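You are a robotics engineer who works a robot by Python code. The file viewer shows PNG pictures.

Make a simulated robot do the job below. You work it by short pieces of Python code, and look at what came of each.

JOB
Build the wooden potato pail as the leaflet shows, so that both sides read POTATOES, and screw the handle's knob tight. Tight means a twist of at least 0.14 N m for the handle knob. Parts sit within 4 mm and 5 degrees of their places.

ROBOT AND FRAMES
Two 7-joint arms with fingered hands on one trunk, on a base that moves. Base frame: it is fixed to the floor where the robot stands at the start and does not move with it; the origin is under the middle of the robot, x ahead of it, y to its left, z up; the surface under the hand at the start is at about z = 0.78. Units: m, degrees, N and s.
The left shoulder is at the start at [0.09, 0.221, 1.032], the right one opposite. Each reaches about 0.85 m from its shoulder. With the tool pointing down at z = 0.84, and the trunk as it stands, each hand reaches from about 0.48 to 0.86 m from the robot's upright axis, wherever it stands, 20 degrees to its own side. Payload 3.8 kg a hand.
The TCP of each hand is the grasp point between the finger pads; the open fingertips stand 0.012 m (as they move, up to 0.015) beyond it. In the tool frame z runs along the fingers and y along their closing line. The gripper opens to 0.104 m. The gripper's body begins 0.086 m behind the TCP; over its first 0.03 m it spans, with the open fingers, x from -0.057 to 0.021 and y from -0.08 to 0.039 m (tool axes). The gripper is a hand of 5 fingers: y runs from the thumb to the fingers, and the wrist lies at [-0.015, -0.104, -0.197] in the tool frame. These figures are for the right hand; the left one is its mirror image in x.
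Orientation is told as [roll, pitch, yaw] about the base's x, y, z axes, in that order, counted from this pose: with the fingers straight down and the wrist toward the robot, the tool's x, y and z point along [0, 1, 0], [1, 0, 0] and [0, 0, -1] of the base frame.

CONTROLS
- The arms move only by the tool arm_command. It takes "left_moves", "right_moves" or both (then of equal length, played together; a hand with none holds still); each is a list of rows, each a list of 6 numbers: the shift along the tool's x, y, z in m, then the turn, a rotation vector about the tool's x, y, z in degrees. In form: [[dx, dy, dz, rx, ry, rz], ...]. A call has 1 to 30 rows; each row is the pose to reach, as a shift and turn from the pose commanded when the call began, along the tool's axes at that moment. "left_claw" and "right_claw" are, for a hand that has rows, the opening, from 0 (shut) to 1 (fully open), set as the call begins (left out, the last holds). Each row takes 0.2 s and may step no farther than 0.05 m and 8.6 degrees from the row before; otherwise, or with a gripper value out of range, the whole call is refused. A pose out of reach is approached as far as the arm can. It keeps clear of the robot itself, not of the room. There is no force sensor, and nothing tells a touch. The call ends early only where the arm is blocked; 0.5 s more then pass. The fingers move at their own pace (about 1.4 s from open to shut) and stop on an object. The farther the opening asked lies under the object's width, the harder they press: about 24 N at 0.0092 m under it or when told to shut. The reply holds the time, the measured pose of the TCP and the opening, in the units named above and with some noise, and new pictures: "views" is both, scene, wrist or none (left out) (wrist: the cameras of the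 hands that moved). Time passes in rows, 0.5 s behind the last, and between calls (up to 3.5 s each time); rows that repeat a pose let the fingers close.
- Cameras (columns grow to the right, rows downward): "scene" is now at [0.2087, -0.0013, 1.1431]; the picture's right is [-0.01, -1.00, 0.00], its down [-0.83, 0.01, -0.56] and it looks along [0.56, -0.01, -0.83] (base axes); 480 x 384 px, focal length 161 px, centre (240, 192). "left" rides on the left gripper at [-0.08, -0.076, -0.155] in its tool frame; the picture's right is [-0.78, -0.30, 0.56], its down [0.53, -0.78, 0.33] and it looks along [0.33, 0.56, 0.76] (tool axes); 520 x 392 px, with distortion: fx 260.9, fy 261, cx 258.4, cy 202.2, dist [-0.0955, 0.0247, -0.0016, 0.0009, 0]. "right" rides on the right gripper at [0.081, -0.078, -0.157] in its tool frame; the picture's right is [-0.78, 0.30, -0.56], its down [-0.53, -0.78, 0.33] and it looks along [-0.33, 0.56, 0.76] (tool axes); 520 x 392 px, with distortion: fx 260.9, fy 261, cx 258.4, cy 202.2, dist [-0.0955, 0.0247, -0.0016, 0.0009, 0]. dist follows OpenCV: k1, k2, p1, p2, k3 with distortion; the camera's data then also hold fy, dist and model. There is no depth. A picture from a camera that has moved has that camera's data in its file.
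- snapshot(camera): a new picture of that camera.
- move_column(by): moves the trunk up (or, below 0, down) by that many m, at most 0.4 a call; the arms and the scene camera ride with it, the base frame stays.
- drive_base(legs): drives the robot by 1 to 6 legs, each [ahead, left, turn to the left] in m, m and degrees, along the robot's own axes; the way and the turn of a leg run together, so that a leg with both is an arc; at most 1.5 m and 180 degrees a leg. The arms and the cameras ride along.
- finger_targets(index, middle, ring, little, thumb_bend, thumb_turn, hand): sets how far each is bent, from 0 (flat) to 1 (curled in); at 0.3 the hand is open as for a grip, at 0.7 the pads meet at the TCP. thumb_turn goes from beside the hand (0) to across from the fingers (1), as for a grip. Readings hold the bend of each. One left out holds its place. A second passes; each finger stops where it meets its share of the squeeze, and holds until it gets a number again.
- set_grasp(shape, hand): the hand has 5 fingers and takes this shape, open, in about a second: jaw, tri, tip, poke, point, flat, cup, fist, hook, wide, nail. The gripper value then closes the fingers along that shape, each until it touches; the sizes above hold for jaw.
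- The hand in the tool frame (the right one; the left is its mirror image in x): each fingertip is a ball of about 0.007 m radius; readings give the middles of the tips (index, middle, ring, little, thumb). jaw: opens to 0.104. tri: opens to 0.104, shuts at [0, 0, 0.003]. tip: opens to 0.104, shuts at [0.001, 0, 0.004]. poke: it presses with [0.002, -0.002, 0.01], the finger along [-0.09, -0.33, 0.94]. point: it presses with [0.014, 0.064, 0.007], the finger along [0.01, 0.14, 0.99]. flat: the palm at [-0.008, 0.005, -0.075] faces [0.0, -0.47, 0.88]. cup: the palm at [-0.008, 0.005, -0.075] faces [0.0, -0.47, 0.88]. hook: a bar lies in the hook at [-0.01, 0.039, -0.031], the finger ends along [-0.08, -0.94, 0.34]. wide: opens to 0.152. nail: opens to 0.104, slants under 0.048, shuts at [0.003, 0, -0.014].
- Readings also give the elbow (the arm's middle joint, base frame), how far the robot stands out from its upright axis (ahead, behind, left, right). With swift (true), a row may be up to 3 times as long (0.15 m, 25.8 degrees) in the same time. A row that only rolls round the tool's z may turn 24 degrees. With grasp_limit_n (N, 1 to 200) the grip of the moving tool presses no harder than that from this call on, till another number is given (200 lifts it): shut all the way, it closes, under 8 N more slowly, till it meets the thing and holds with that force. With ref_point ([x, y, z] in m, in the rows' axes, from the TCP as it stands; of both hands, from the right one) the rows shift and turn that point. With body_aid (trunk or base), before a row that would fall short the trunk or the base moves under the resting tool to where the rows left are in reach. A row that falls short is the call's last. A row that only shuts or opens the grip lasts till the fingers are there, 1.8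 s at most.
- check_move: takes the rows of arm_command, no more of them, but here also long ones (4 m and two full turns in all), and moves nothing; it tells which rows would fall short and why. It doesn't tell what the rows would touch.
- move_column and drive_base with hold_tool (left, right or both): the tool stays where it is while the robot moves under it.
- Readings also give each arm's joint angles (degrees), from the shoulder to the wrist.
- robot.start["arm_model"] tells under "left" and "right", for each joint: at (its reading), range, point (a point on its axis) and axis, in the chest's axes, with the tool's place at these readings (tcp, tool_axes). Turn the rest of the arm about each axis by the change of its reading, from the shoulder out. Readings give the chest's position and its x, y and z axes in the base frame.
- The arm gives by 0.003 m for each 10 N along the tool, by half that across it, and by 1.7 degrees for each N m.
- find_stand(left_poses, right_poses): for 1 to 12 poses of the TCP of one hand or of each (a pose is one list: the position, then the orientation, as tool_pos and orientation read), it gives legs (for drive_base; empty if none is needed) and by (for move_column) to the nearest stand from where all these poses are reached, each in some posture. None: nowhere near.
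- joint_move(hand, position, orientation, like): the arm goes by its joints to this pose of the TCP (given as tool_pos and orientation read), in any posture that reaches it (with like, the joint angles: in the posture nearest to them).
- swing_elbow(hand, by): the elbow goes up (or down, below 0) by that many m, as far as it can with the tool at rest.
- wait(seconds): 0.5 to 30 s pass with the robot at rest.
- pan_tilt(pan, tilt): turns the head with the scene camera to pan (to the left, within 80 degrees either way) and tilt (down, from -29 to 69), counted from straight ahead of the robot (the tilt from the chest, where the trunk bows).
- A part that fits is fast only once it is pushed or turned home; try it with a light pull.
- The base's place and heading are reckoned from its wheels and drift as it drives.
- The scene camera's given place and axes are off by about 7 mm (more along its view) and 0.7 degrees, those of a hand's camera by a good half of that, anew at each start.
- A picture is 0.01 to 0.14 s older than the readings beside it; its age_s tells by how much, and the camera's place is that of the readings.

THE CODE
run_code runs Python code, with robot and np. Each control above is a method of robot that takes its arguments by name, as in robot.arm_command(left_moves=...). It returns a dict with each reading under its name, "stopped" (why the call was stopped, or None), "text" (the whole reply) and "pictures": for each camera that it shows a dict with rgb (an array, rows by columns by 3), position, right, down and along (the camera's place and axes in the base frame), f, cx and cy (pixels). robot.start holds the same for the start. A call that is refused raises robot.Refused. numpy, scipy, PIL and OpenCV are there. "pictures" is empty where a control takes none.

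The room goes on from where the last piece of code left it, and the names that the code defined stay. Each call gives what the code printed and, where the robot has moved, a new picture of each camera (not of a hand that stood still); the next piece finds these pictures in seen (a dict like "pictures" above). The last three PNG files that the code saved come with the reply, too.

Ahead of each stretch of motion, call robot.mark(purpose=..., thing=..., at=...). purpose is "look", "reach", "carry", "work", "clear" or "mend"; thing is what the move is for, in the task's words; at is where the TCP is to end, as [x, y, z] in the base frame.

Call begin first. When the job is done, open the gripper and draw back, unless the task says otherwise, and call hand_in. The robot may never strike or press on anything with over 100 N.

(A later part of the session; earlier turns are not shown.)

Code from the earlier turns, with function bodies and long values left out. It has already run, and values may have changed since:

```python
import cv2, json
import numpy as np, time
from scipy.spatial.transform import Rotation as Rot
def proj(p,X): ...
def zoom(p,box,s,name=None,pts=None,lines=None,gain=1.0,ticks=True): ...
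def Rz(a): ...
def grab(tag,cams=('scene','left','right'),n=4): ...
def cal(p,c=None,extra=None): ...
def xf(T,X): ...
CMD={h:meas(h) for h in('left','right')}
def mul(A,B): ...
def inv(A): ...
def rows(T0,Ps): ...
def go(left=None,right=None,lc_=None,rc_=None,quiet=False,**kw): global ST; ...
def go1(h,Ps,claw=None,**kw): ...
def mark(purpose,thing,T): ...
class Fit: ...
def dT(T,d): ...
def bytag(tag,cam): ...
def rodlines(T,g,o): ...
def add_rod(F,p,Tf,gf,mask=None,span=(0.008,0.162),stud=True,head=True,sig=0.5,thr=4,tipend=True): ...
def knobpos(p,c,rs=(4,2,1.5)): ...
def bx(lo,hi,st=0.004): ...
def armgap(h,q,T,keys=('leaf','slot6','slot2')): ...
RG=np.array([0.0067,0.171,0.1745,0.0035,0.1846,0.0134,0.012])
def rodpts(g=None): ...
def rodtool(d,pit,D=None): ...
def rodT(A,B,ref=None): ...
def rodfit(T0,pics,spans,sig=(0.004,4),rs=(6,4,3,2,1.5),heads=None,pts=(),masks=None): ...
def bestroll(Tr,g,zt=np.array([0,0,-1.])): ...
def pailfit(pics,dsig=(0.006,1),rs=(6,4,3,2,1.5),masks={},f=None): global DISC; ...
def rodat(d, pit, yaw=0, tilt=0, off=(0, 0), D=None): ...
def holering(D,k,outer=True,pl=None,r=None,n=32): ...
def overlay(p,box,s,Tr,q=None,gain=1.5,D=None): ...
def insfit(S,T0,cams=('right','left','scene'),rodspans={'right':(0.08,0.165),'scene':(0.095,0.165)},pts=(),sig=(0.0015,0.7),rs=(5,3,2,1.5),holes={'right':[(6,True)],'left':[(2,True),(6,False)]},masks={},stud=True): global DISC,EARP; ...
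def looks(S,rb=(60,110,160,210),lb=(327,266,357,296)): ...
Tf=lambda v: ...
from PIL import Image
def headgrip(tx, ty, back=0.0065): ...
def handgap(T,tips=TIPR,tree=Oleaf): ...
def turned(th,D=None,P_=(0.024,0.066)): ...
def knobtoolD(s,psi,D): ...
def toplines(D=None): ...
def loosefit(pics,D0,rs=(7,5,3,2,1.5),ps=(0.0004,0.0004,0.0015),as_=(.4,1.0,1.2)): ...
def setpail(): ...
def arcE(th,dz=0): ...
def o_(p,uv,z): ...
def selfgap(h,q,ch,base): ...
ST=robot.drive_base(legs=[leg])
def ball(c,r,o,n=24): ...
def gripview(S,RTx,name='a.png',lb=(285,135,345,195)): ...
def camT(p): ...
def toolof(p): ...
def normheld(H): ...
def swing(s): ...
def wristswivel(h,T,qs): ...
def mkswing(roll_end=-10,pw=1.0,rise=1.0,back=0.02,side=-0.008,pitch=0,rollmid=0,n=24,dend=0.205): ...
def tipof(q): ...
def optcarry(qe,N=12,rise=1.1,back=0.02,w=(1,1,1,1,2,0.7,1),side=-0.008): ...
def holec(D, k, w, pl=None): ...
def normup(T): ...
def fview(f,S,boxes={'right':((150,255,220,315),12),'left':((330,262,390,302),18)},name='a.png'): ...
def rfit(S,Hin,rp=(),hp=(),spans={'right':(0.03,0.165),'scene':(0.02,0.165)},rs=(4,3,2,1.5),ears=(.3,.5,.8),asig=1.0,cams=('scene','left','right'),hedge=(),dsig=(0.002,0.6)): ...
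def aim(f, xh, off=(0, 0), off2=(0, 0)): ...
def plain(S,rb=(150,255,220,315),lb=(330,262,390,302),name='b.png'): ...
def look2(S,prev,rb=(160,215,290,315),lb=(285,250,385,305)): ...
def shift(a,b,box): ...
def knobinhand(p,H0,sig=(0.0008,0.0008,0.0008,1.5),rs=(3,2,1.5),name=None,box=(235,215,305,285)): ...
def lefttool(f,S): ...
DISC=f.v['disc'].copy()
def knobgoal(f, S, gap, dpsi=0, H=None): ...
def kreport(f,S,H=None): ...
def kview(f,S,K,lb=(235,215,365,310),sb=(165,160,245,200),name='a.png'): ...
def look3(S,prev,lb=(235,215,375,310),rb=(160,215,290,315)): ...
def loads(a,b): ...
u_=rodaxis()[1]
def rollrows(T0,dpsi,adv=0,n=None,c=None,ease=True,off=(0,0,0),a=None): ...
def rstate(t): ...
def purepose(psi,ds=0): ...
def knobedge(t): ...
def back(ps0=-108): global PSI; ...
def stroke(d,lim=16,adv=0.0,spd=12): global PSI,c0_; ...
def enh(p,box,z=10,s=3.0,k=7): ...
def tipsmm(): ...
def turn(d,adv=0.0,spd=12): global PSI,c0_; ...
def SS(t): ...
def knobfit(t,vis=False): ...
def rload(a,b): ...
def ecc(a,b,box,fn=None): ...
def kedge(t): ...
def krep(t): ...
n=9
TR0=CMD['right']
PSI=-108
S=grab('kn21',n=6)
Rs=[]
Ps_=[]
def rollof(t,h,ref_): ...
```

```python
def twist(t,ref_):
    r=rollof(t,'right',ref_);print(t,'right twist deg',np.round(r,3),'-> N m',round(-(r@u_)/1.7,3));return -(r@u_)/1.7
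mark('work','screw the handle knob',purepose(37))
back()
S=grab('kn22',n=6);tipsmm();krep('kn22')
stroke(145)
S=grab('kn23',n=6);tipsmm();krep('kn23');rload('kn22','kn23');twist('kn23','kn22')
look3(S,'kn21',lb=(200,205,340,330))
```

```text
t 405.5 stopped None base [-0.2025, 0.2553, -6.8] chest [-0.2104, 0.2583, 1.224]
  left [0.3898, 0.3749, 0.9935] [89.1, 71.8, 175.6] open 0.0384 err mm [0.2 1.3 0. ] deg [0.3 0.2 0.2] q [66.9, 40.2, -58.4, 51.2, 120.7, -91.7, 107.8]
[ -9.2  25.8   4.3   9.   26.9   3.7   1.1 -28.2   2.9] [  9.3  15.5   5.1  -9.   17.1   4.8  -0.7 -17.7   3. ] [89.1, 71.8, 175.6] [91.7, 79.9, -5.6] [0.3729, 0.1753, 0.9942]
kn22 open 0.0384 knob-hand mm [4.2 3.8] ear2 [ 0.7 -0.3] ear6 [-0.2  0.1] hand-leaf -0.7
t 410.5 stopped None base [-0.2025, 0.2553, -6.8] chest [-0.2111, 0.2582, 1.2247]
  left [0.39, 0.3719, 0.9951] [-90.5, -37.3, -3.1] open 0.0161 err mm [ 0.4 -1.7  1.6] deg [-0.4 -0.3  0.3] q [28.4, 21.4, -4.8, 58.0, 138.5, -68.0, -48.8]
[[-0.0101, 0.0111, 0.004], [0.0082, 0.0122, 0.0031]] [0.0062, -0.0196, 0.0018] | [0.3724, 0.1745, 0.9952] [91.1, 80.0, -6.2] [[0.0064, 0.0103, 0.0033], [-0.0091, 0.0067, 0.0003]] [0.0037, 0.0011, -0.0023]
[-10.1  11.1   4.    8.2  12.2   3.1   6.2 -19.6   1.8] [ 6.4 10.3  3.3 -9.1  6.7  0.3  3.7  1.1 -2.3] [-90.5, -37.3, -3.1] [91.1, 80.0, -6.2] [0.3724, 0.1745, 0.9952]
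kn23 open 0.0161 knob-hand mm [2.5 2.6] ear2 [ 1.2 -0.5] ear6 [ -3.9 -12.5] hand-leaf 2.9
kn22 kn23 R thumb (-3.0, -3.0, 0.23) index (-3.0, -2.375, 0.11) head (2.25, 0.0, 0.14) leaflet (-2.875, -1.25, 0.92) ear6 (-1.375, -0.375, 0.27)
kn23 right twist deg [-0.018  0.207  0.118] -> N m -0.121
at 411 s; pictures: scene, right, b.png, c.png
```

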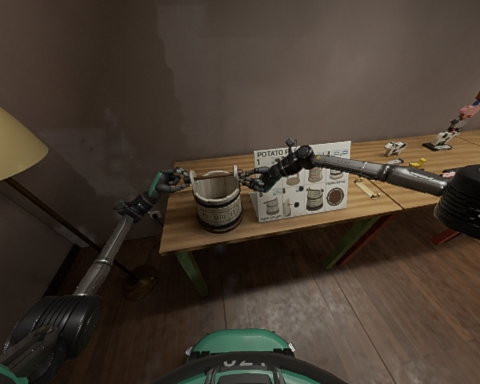

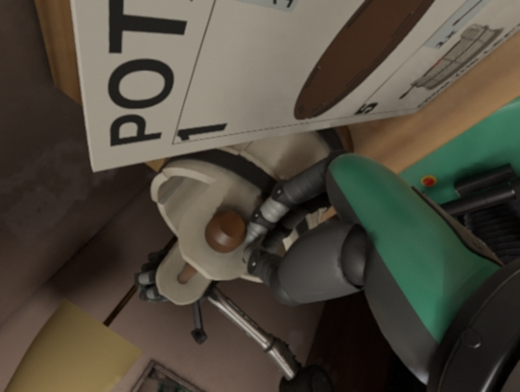

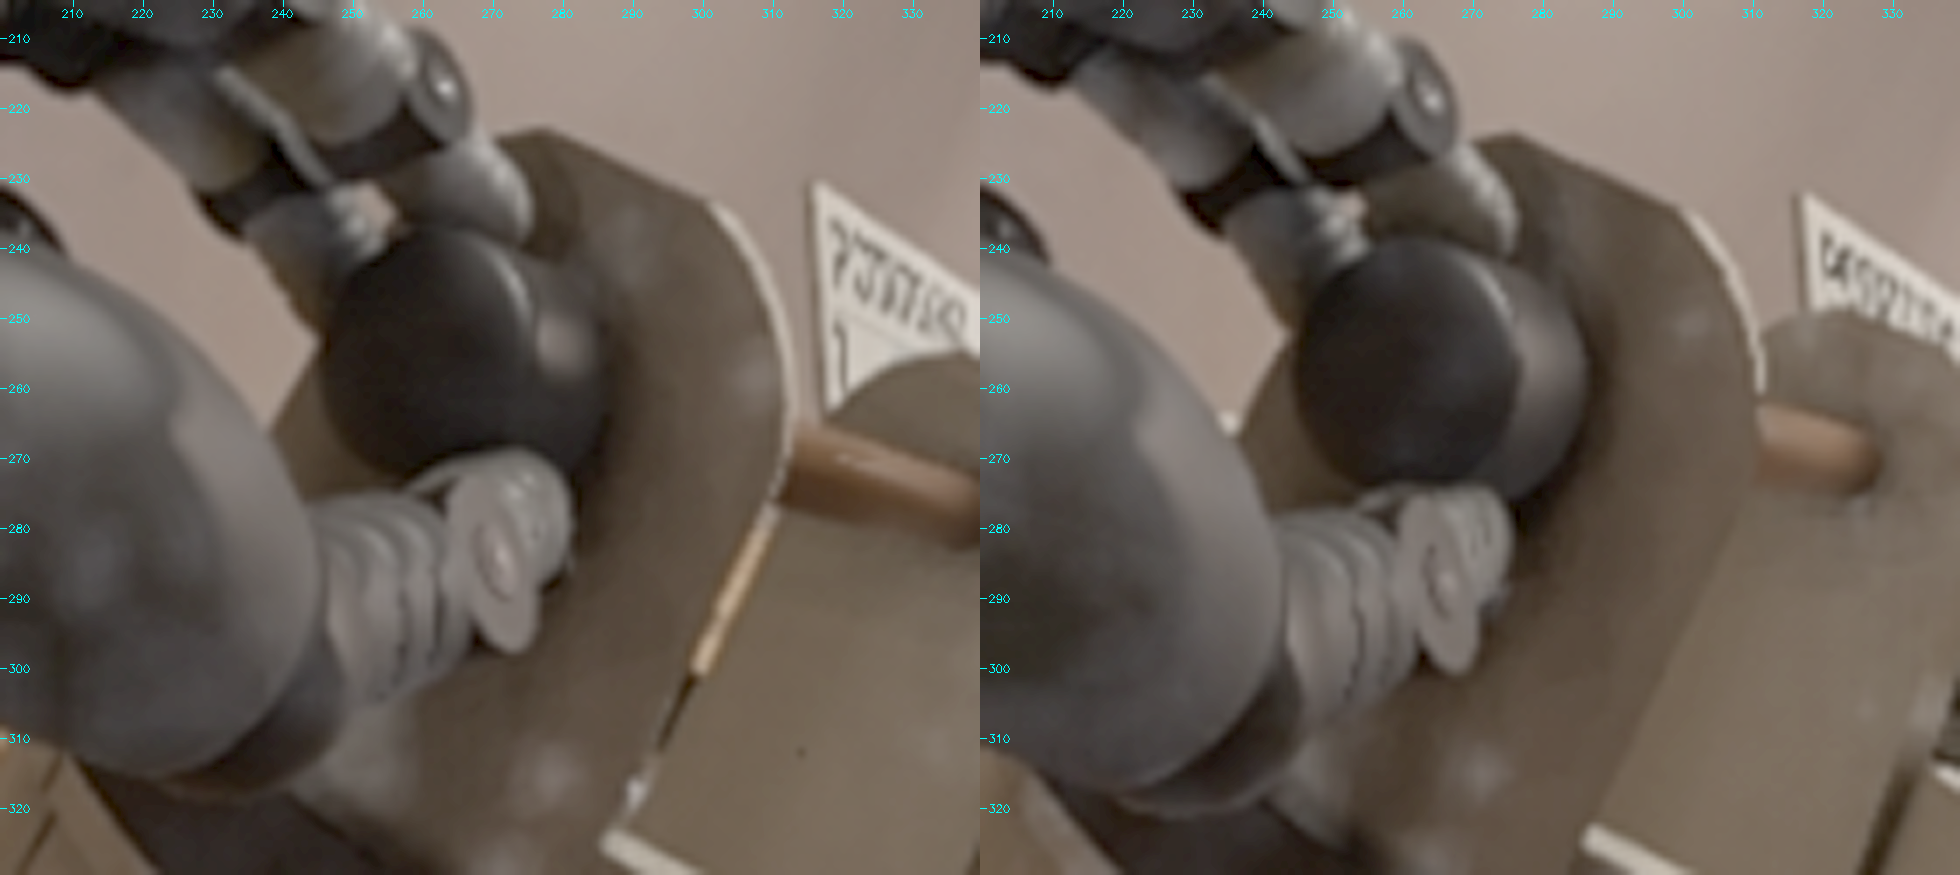

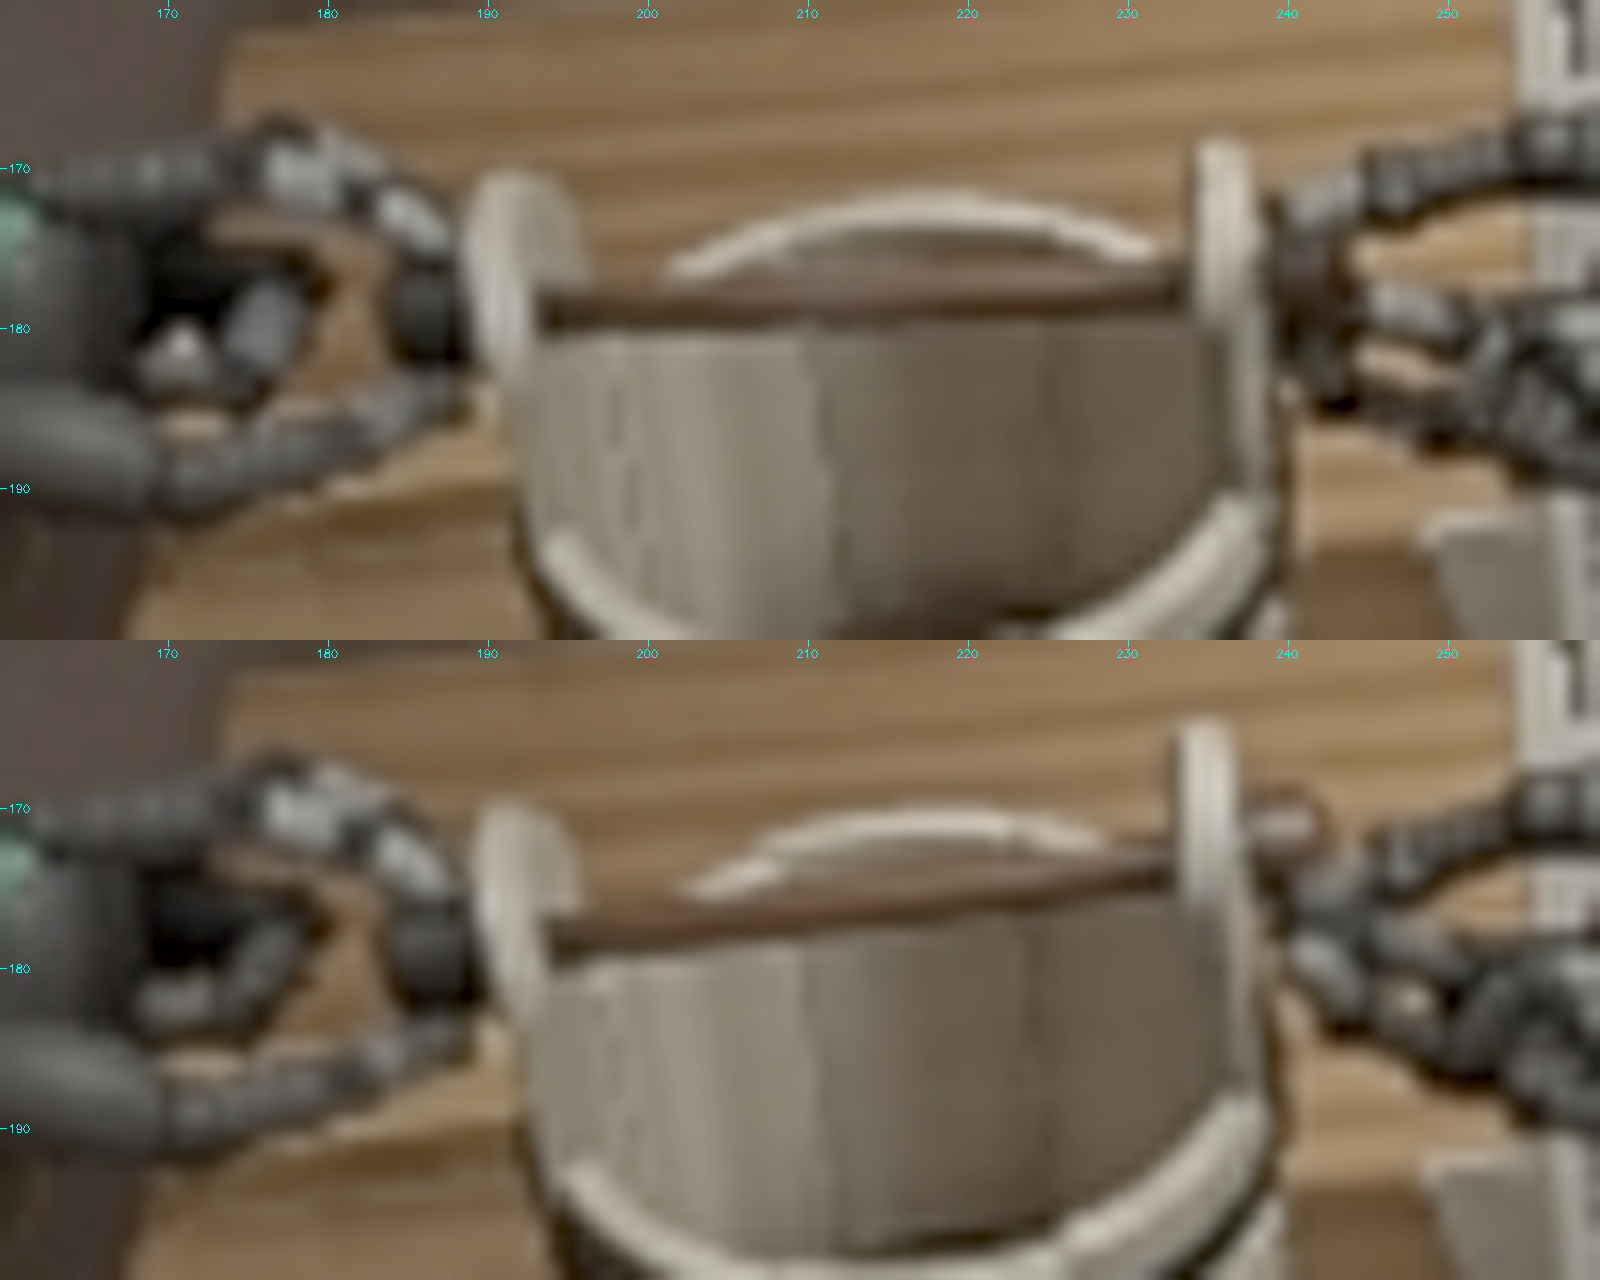

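```python
S=grab('kn24',n=8)
D1=np.array(DISC,float).copy();D1[0]+=0.006;D1[3]+=4
f=loosefit([S['scene'],S['left'],S['right']],D1,rs=(9,7,5,3,2,1.5))
Image.fromarray(np.hstack([zoom(bytag(t,'scene'),(170,155,270,245),10,gain=1.5) for t in('kn22','kn24')])).save('a.png')
Image.fromarray(np.hstack([zoom(bytag(t,'right'),(130,115,370,325),4,gain=1.5) for t in('kn22','kn24')])).save('b.png')
Image.fromarray(np.hstack([zoom(bytag(t,'left'),(160,200,410,392),4,gain=1.9) for t in('kn21','kn24')])).save('c.png')
print(ST['text'])
```

```text
disc [0.3901 0.2751 0.8042 1.7825 0.0905] rms 0.84
0 [-0.2  0.  -1.9] [-0.1  1.1 -0.3] sd z 0.8
1 [-0.1  0.  -0.9] [-0.  -1.8 -0.5] sd z 0.9
2 [-0.   0.  -1.6] [-0.1  0.5 -0.3] sd z 0.5
3 [0.  0.  1.8] [-0.2 -0.1 -0.5] sd z 0.5
4 [-0.  0.  2.] [-0.2 -0.4 -0.6] sd z 0.6
5 [-0.   0.   2.1] [-0.1  0.2 -0.2] sd z 0.6
6 [-0.   0.2 -0.2] [-0.8  0.1 -1.4] sd z 0.5
7 [-0.   0.1 -0.4] [-0.7  1.4 -1.7] sd z 0.7
t: 410.5
left_tool_pos: [0.39, 0.3719, 0.9951]
left_orientation: [-90.5, -37.3, -3.1]
left_opening: 0.0161
left_shape: tri
left_bend: [0.66, 0.66, 1.0, 1.0, 0.62, 1.0]
left_fingertips: [[-0.0101, 0.0111, 0.004], [0.0082, 0.0122, 0.0031], [0.0255, -0.0039, -0.0665], [0.0368, -0.0064, -0.0706], [0.0062, -0.0196, 0.0018]]
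left_joint angles: [28.4, 21.4, -4.8, 58.0, 138.5, -68.0, -48.8]
left_elbow: [0.0069, 0.5582, 0.9834]
right_tool_pos: [0.3724, 0.1745, 0.9952]
right_orientation: [91.1, 80.0, -6.2]
right_opening: 0.0118
right_shape: tri
right_bend: [0.7, 0.71, 1.0, 1.0, 0.75, 1.0]
right_fingertips: [[0.0064, 0.0103, 0.0033], [-0.0091, 0.0067, 0.0003], [-0.0249, -0.0042, -0.0665], [-0.037, -0.0049, -0.0709], [0.0037, 0.0011, -0.0023]]
right_joint angles: [86.0, 38.3, -99.5, 74.5, -38.3, 44.8, -87.2]
right_elbow: [0.0246, -0.1532, 1.1819]
left joints allow a turn about the tool's z of: [20.0, -160.0]
trunk travel left (down, up): [-0.296, 0.161]
robot x, y, heading: [-0.2025, 0.2553, -6.8]
stands out: [0.624, 0.363, 0.438, 0.45]
chest position: [-0.2111, 0.2582, 1.2247]
chest axes: [[0.9906, -0.1185, -0.0689], [0.1188, 0.9929, 0.0001], [0.0684, -0.0083, 0.9976]]
head pan, tilt: [-0.8, 39.3]
at 411 s; pictures: a.png, b.png, c.png
```

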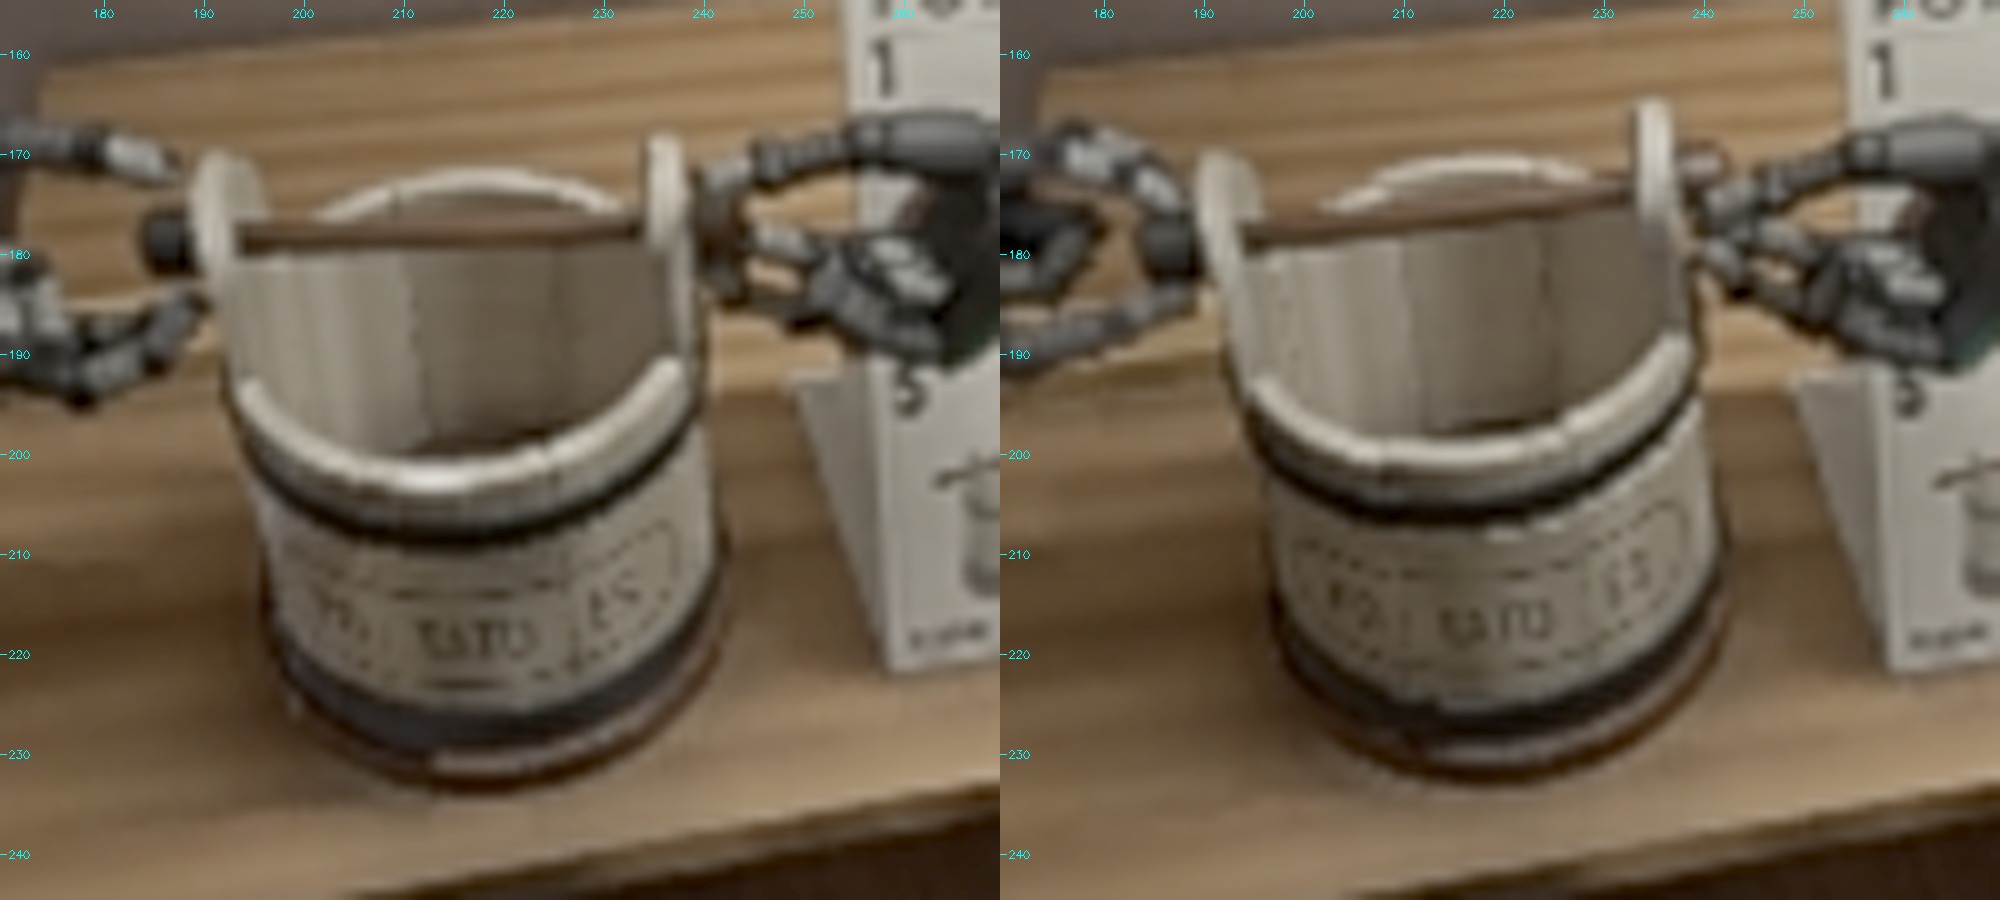

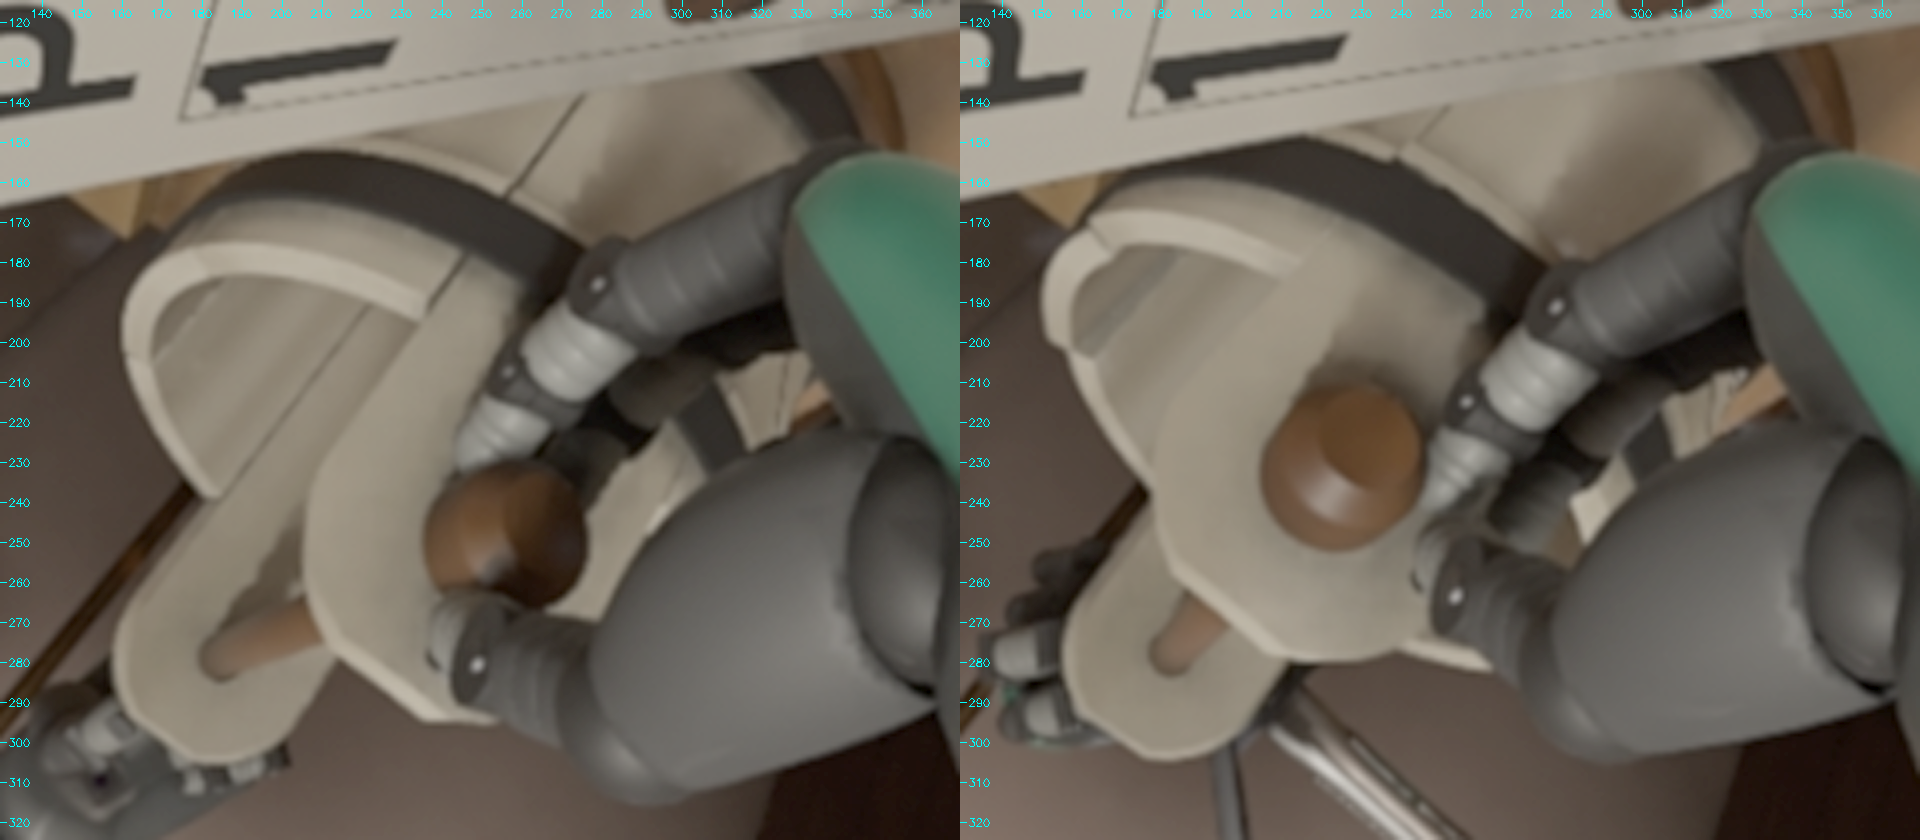

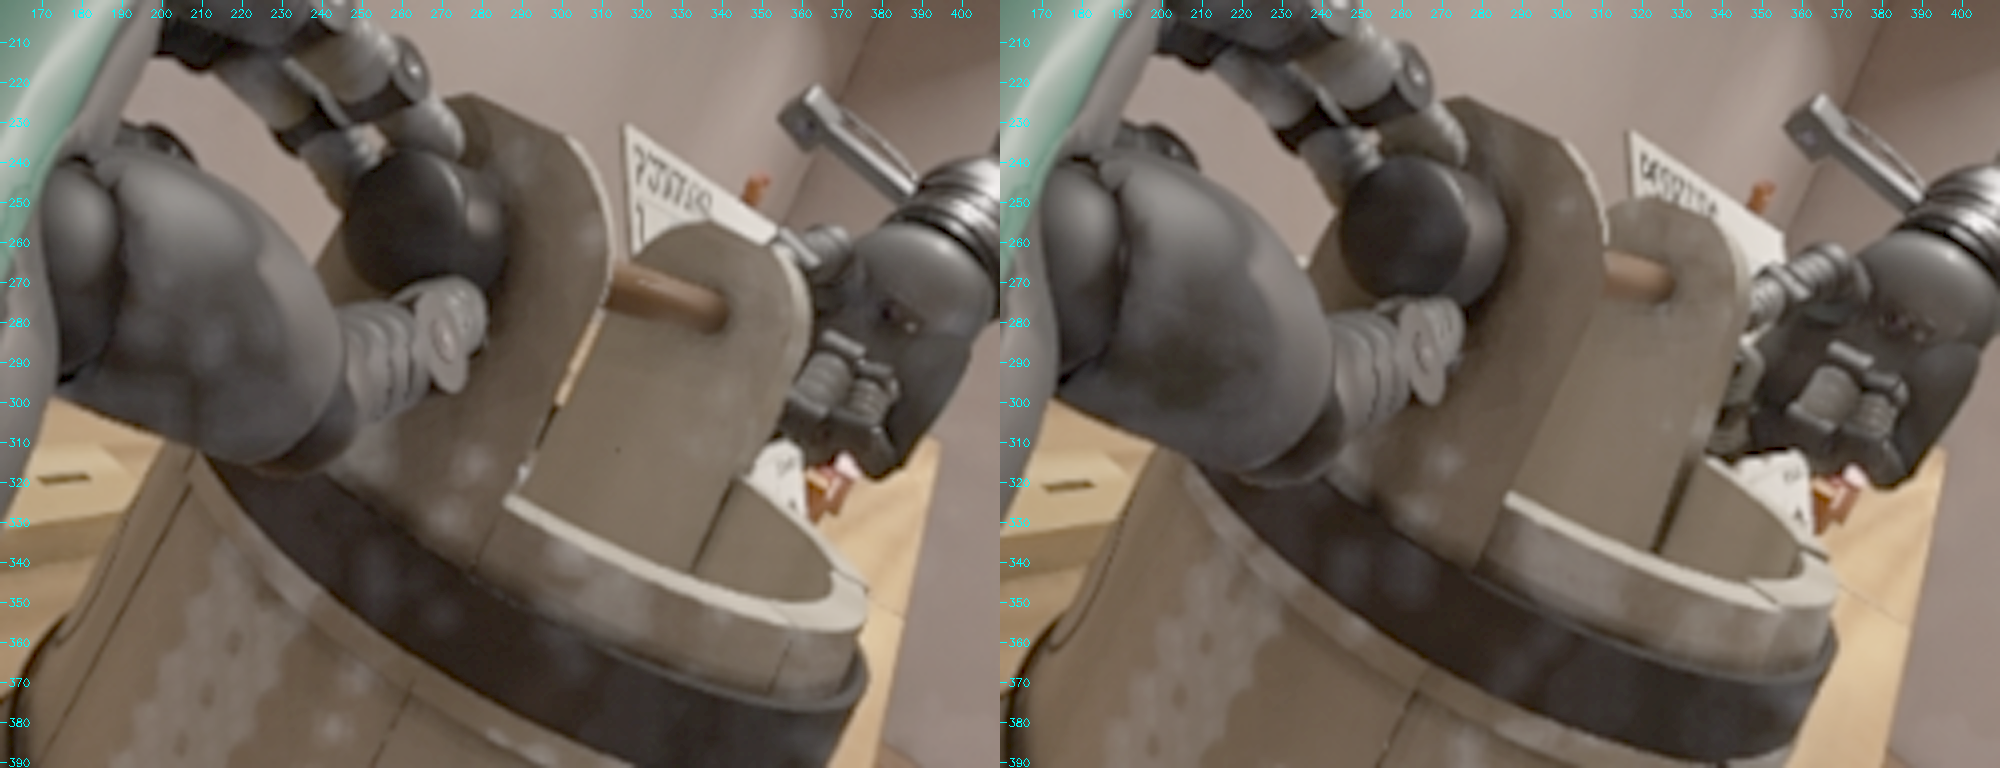

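```python
DISC_OLD=np.array(DISC).copy()
h6=holec(f.v['disc'],6,0,f.v['pl6']);h2=holec(f.v['disc'],2,0,f.v['pl2']);un=(h2-h6)/np.linalg.norm(h2-h6);print(h6,h2,un,np.linalg.norm(h2-h6))
print(CMD['right'],handgap(CMD['right']))
```

```text
[0.396  0.1892 0.9937] [0.387  0.3623 0.9924] [-0.0515  0.9986 -0.0075] 0.17335767950408704
(array([0.3735, 0.1756, 0.9948]), array([[ 0.9766,  0.1718,  0.1292],
       [-0.1275, -0.0209,  0.9916],
       [ 0.173 , -0.9849,  0.0015]])) (np.float64(0.019166184854010875), 'f0')
at 411 s; pictures: none, as the robot has not moved
```

```python
TR1=CMD['right'];tipsO=np.array(bytag('kn22','right')['st']['right_fingertips']);tipsO[[0,1],1]=0.028;tipsO[4,1]=-0.029
# head centre (grip height) from the right camera: ray through the head, cut with the plane 9 mm off the ear
print('old head grip',TR1[0]+TR1[1][:,2]*0.0035)
hc=h6-un*0.0108;print('new head grip',hc,'in tool',np.round(xf(inv(TR1),hc)*1e3,1))
for roll in(20,10,0,-15,-30,-45,-60):
    row=[]
    for yaw in(5,0,-4,-8,-12):
        R=Rz(yaw)@TR1[1]@Rz(roll);T=(hc-R[:,2]*0.0035,R);g=handgap(T,tips=tipsO);row.append('%5.1f %s'%(g[0]*1e3,g[1]))
    print(roll,np.round((TR1[1]@Rz(roll))[:,1],2),row)
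print(robot.check_move(right_moves=rows(TR1,[(TR1[0]+[0.02,0,0],Rz(-6)@TR1[1])]))['text'])
```

```text
old head grip [0.3739 0.1791 0.9948]
new head grip [0.3965 0.1784 0.9937] in tool [22.   4.9  5.7]
20 [-0.17  0.02 -0.98] [' -2.9 cam', '-10.6 cam', ' -7.0 cam', '  2.0 cam', ' 13.1 cam']
10 [-0.  0. -1.] [' -2.0 f0', '  2.3 f0', '  6.5 f0', ' 10.2 f0', ' 13.8 f0']
0 [ 0.17 -0.02 -0.98] [' -5.6 f0', ' -0.7 f0', '  2.7 f0', '  6.2 f0', ' 10.0 f0']
-15 [ 0.42 -0.05 -0.91] [' -8.1 f0', ' -4.3 f0', ' -0.9 f0', '  2.0 f0', '  5.6 f0']
-30 [ 0.64 -0.08 -0.77] [' -7.8 f0', ' -6.1 f0', ' -2.2 f0', '  0.3 f0', '  3.0 f0']
-45 [ 0.81 -0.1  -0.57] [' -7.1 f0', ' -5.2 f0', ' -2.1 f0', '  1.0 f0', '  3.4 f0']
-60 [ 0.93 -0.12 -0.34] [' -9.9 palm', ' -8.8 f3', ' -4.3 f3', ' -1.2 f3', '  3.0 f3']
every row is in reach
right fingertips at the last pose, as now bent (base frame): [[0.404, 0.176, 0.986], [0.388, 0.18, 0.982], [0.354, 0.121, 0.996], [0.342, 0.119, 0.995], [0.394, 0.176, 1.002]]
at 411 s; pictures: scene
```

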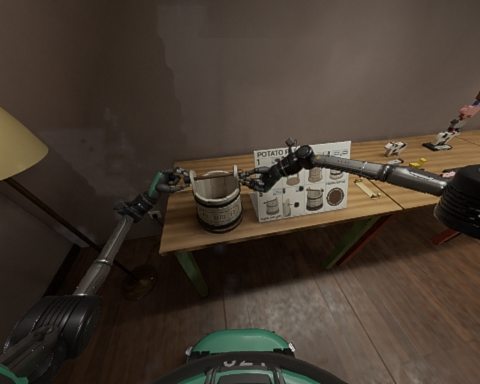

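```python
mark('mend','handle rod head',TR1)
go1('right',[TR1],claw=0.45,grasp_limit_n=200)
S=grab('kn25',n=6);tipsmm();twist('kn25','kn22');twist('kn25','kn24');print('left',rollof('kn25','left','kn24'))
D1=f.v['disc'].copy()
f=loosefit([S['scene'],S['left'],S['right']],D1,rs=(7,5,3,2,1.5))
h6=holec(f.v['disc'],6,0,f.v['pl6']);h2=holec(f.v['disc'],2,0,f.v['pl2']);un=(h2-h6)/np.linalg.norm(h2-h6);print(h6,h2,un,np.linalg.norm(h2-h6))
Image.fromarray(np.hstack([zoom(bytag(t,'scene'),(170,155,270,245),10,gain=1.5) for t in('kn24','kn25')])).save('a.png')
Image.fromarray(np.hstack([zoom(bytag(t,'right'),(160,185,300,315),7,gain=1.5) for t in('kn24','kn25')])).save('b.png')
```

```text
t 412.1 stopped None base [-0.2025, 0.2553, -6.8] chest [-0.2111, 0.2588, 1.2243]
  right [0.3733, 0.1738, 0.9944] [91.5, 80.0, -6.0] open 0.0478 err mm [-0.2 -1.8 -0.4] deg [ 0.2 -0.1 -0.1] q [86.0, 38.1, -99.5, 74.3, -38.3, 44.9, -87.1]
[ -9.6  13.8   3.3   8.6  12.3   3.1   0.8 -21.3   2.8] [  9.4  29.8   4.8  -9.1  31.    4.1   0.1 -30.4   3.3] [-90.1, -37.1, -3.6] [91.5, 80.0, -6.0] [0.3733, 0.1738, 0.9944]
kn25 right twist deg [ 0.027  0.164 -0.048] -> N m -0.097
kn25 right twist deg [ 0.045 -0.043 -0.166] -> N m 0.023
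left [ 0.1343  0.2593 -0.2635]
disc [ 0.3839  0.2722  0.8042 -0.2454  0.0905] rms 0.77
0 [-0.2  0.  -2. ] [ 0.1  1.1 -0.1] sd z 0.8
1 [-0.  0. -0.] [ 0.  -0.1  0.1] sd z 0.9
2 [ 0.  -0.  -0.7] [0.1 1.4 0.2] sd z 0.5
3 [-0.1 -0.   1.1] [ 0.1 -0.7  0.1] sd z 0.6
4 [-0.1  0.   1.3] [-0. -1. -0.] sd z 0.6
5 [-0.  -0.1  2.1] [ 0.1 -0.5  0.7] sd z 0.6
6 [-0.  -0.1 -1. ] [ 0.4 -0.6 -0.9] sd z 0.5
7 [ 0.  -0.  -1.2] [0.  1.1 0.1] sd z 0.7
[0.3821 0.1886 0.9928] [0.3848 0.3623 0.9933] [0.0155 0.9999 0.0027] 0.17363447757568848
at 412 s; pictures: scene, right, a.png, b.png
```

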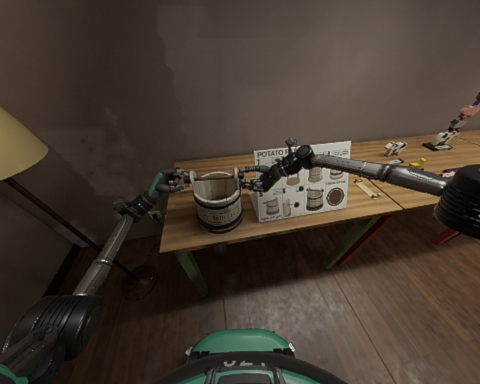

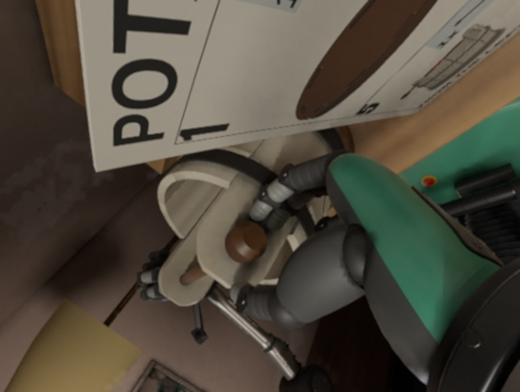

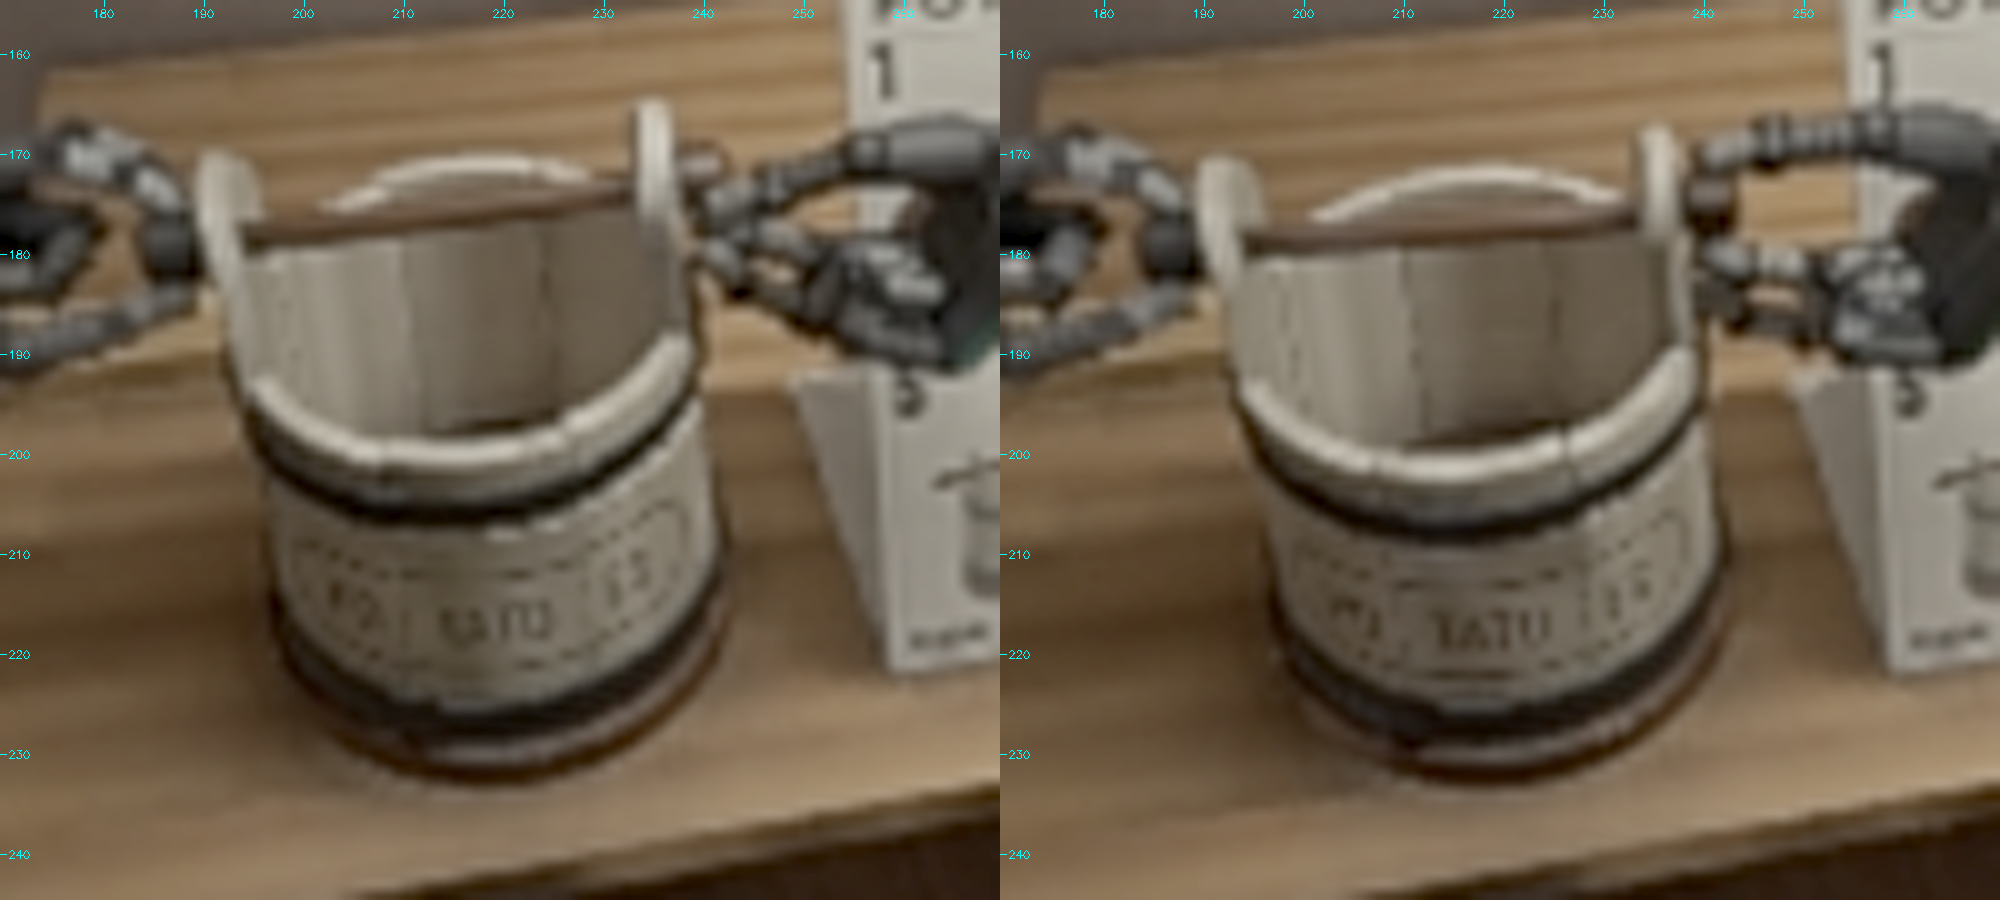

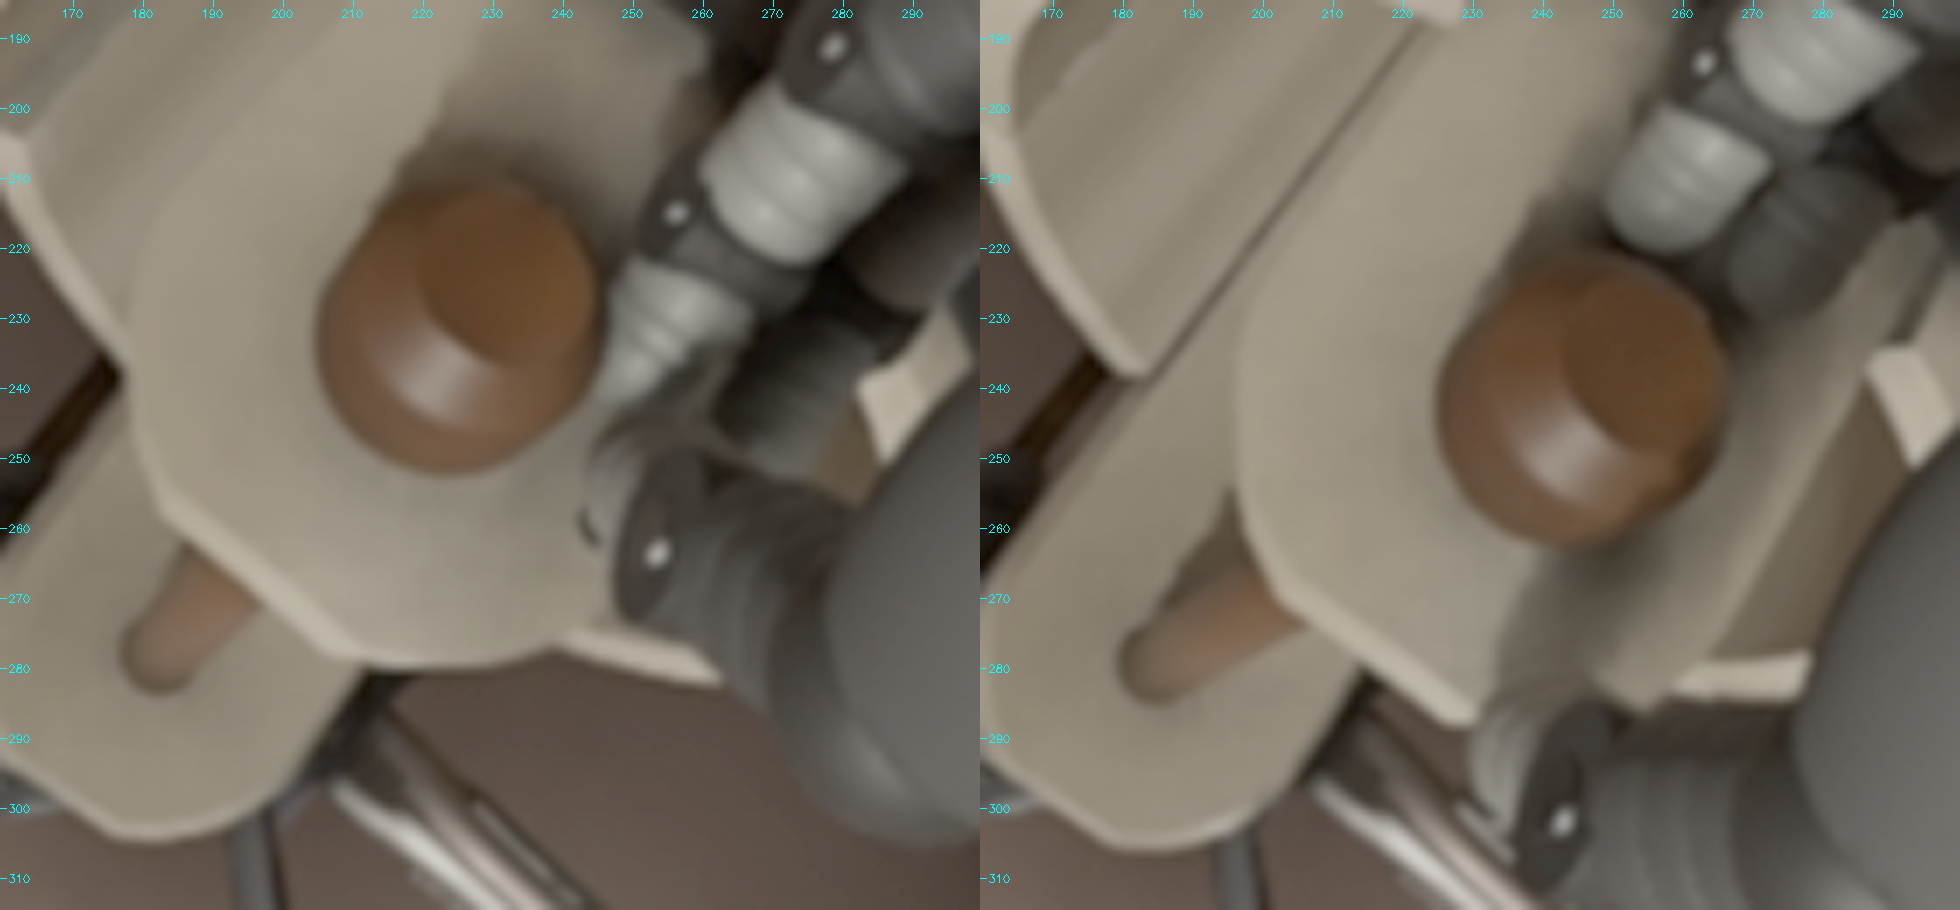

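```python
def headpts(g,n=28):
    a=np.linspace(0,2*np.pi,n,endpoint=False);return np.vstack([np.c_[a*0+x,r*np.cos(a),r*np.sin(a)] for r,x in((g[0],0),(g[0],-g[1]),(g[2],-g[3]))])
def headfit(tags,g0=(0.0134,0.0073,0.0085,0.012),gs=(0.0002,0.001,0.001,0.0007),D0=None,vis='a.png'):
    F=Fit();F.add('g',g0,gs);Ts={}
    for t in tags:
        S_=SS(t);f_=loosefit([S_['scene'],S_['left'],S_['right']],D0[t],rs=(5,3,2,1.5))
        a=holec(f_.v['disc'],6,0,f_.v['pl6']);b=holec(f_.v['disc'],2,0,f_.v['pl2']);u=(b-a)/np.linalg.norm(b-a);y=np.cross([0,0,1.],u);y/=np.linalg.norm(y)
        T0=(a-u*0.002,np.c_[u,y,np.cross(u,y)]);F.add('d'+t,np.zeros(6),[0.002,0.0008,0.0008,1e-6,0.005,0.005]);Ts[t]=(T0,f_)
        for c in('right','scene'):
            k=F.pic(S_[c]);F.v[k]=f_.v[k].copy();F.pr[k]=(f_.v[k].copy(),F.pr[k][1]*0.3)
    for r_ in(4,3,2,1.5):
        F.terms=[]
        for t in tags:
            S_=SS(t);Tf=(lambda t:lambda v:dT(Ts[t][0],v['d'+t]))(t);p=S_['right'];q=F.cam(p)
            U=proj(q,xf(Tf(F.v),headpts(F.v['g'])));idx=cv2.convexHull(U.astype(np.float32),returnPoints=False)[:,0]
            F.edge(p,(lambda Tf,idx:lambda v:xf(Tf(v),headpts(v['g'])[idx]))(Tf,idx),0.4,'sil',thr=4)
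            F.edge(p,(lambda Tf:lambda v:xf(Tf(v),headpts(v['g'])[56:]))(Tf),0.7,'top',thr=1.5)
            p=S_['scene'];F.edge(p,(lambda Tf:lambda v:xf(Tf(v),np.array([[-v['g'][3],y_,0] for y_ in(-.004,0,.004)])))(Tf),0.3,'end',thr=3)
            add_rod(F,p,Tf,lambda v:RG,span=(0.02,0.16),head=False,stud=False,sig=0.5)
        F.search(r_);F.solve(2)
    print('head',np.round(F.v['g']*1e3,1),'rms',round(F.rms,2));ims=[];out={}
    for t in tags:
        S_=SS(t);T=dT(Ts[t][0],F.v['d'+t]);p=S_['right'];TR=mul(camT(F.cam(p)),mul(inv(camT(cal(p))),toolof(p)));H=mul(inv(TR),T);out[t]=H
        print(t,'offset from 2 mm gap',np.round(F.v['d'+t][:3]*1e3,1),'underside in tool',np.round(H[0]*1e3,1),'axis',np.round(H[1][:,0],3))
        X=xf(T,headpts(F.v['g']));ims.append(zoom(F.cam(p),(195,200,285,280),8,gain=1.6,lines=[(np.vstack([X[i:i+28],X[i:i+1]]),1) for i in(0,28,56)]))
    Image.fromarray(np.hstack(ims)).save(vis);return F,out
Fh,Hh=headfit(['kn24','kn25'],D0={'kn24':np.array([0.3901,0.2751,0.8042,1.78,DISC[4]]),'kn25':f.v['disc']})
```

```text
disc [0.3904 0.2755 0.8042 2.1864 0.0905] rms 0.79
0 [-0.1  0.  -1.9] [-0.1  1.1 -0.3] sd z 0.8
1 [-0.1  0.  -1.2] [-0.  -1.7 -0.7] sd z 0.9
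2 [-0.  -0.  -1.5] [ 0.1  0.2 -0. ] sd z 0.5
3 [-0.   0.1  1.6] [-0.3 -0.5 -1. ] sd z 0.6
4 [-0.  0.  2.] [-0.2 -0.4 -0.8] sd z 0.6
5 [-0.   0.   2.1] [-0.1  0.2 -0. ] sd z 0.6
6 [-0.   0.2 -0.3] [-0.6  0.1 -1.6] sd z 0.5
7 [-0.   0.1 -0.7] [-0.7  1.4 -1.6] sd z 0.7
disc [ 0.3837  0.2714  0.8042 -0.8871  0.0905] rms 0.77
0 [-0.1  0.  -1.7] [ 0.2  1.1 -0.2] sd z 0.8
1 [-0.  -0.  -0.1] [0.1 0.  0.1] sd z 0.9
2 [ 0.   0.  -0.6] [-0.   1.4  0.2] sd z 0.5
3 [-0.1 -0.   1.1] [ 0.1 -0.5  0.3] sd z 0.6
4 [-0.1 -0.   1.2] [ 0.  -1.   0.1] sd z 0.6
5 [-0.  -0.   2.2] [ 0.1 -0.7  0.7] sd z 0.5
6 [-0.  -0.  -0.9] [ 0.1 -0.7 -0.8] sd z 0.5
7 [ 0. -0. -1.] [-0.  1. -0.] sd z 0.7
head [13.8 12.8 11.9 10. ] rms 1.02
kn24 offset from 2 mm gap [-0.7 -0.7 -0.3] underside in tool [23.5  3.3 16.6] axis [-0.172 -0.024  0.985]
kn25 offset from 2 mm gap [-3.4 -0.3  0.3] underside in tool [ 8.7  2.1 11.1] axis [-0.108 -0.02   0.994]
at 412 s; pictures: a.png
```

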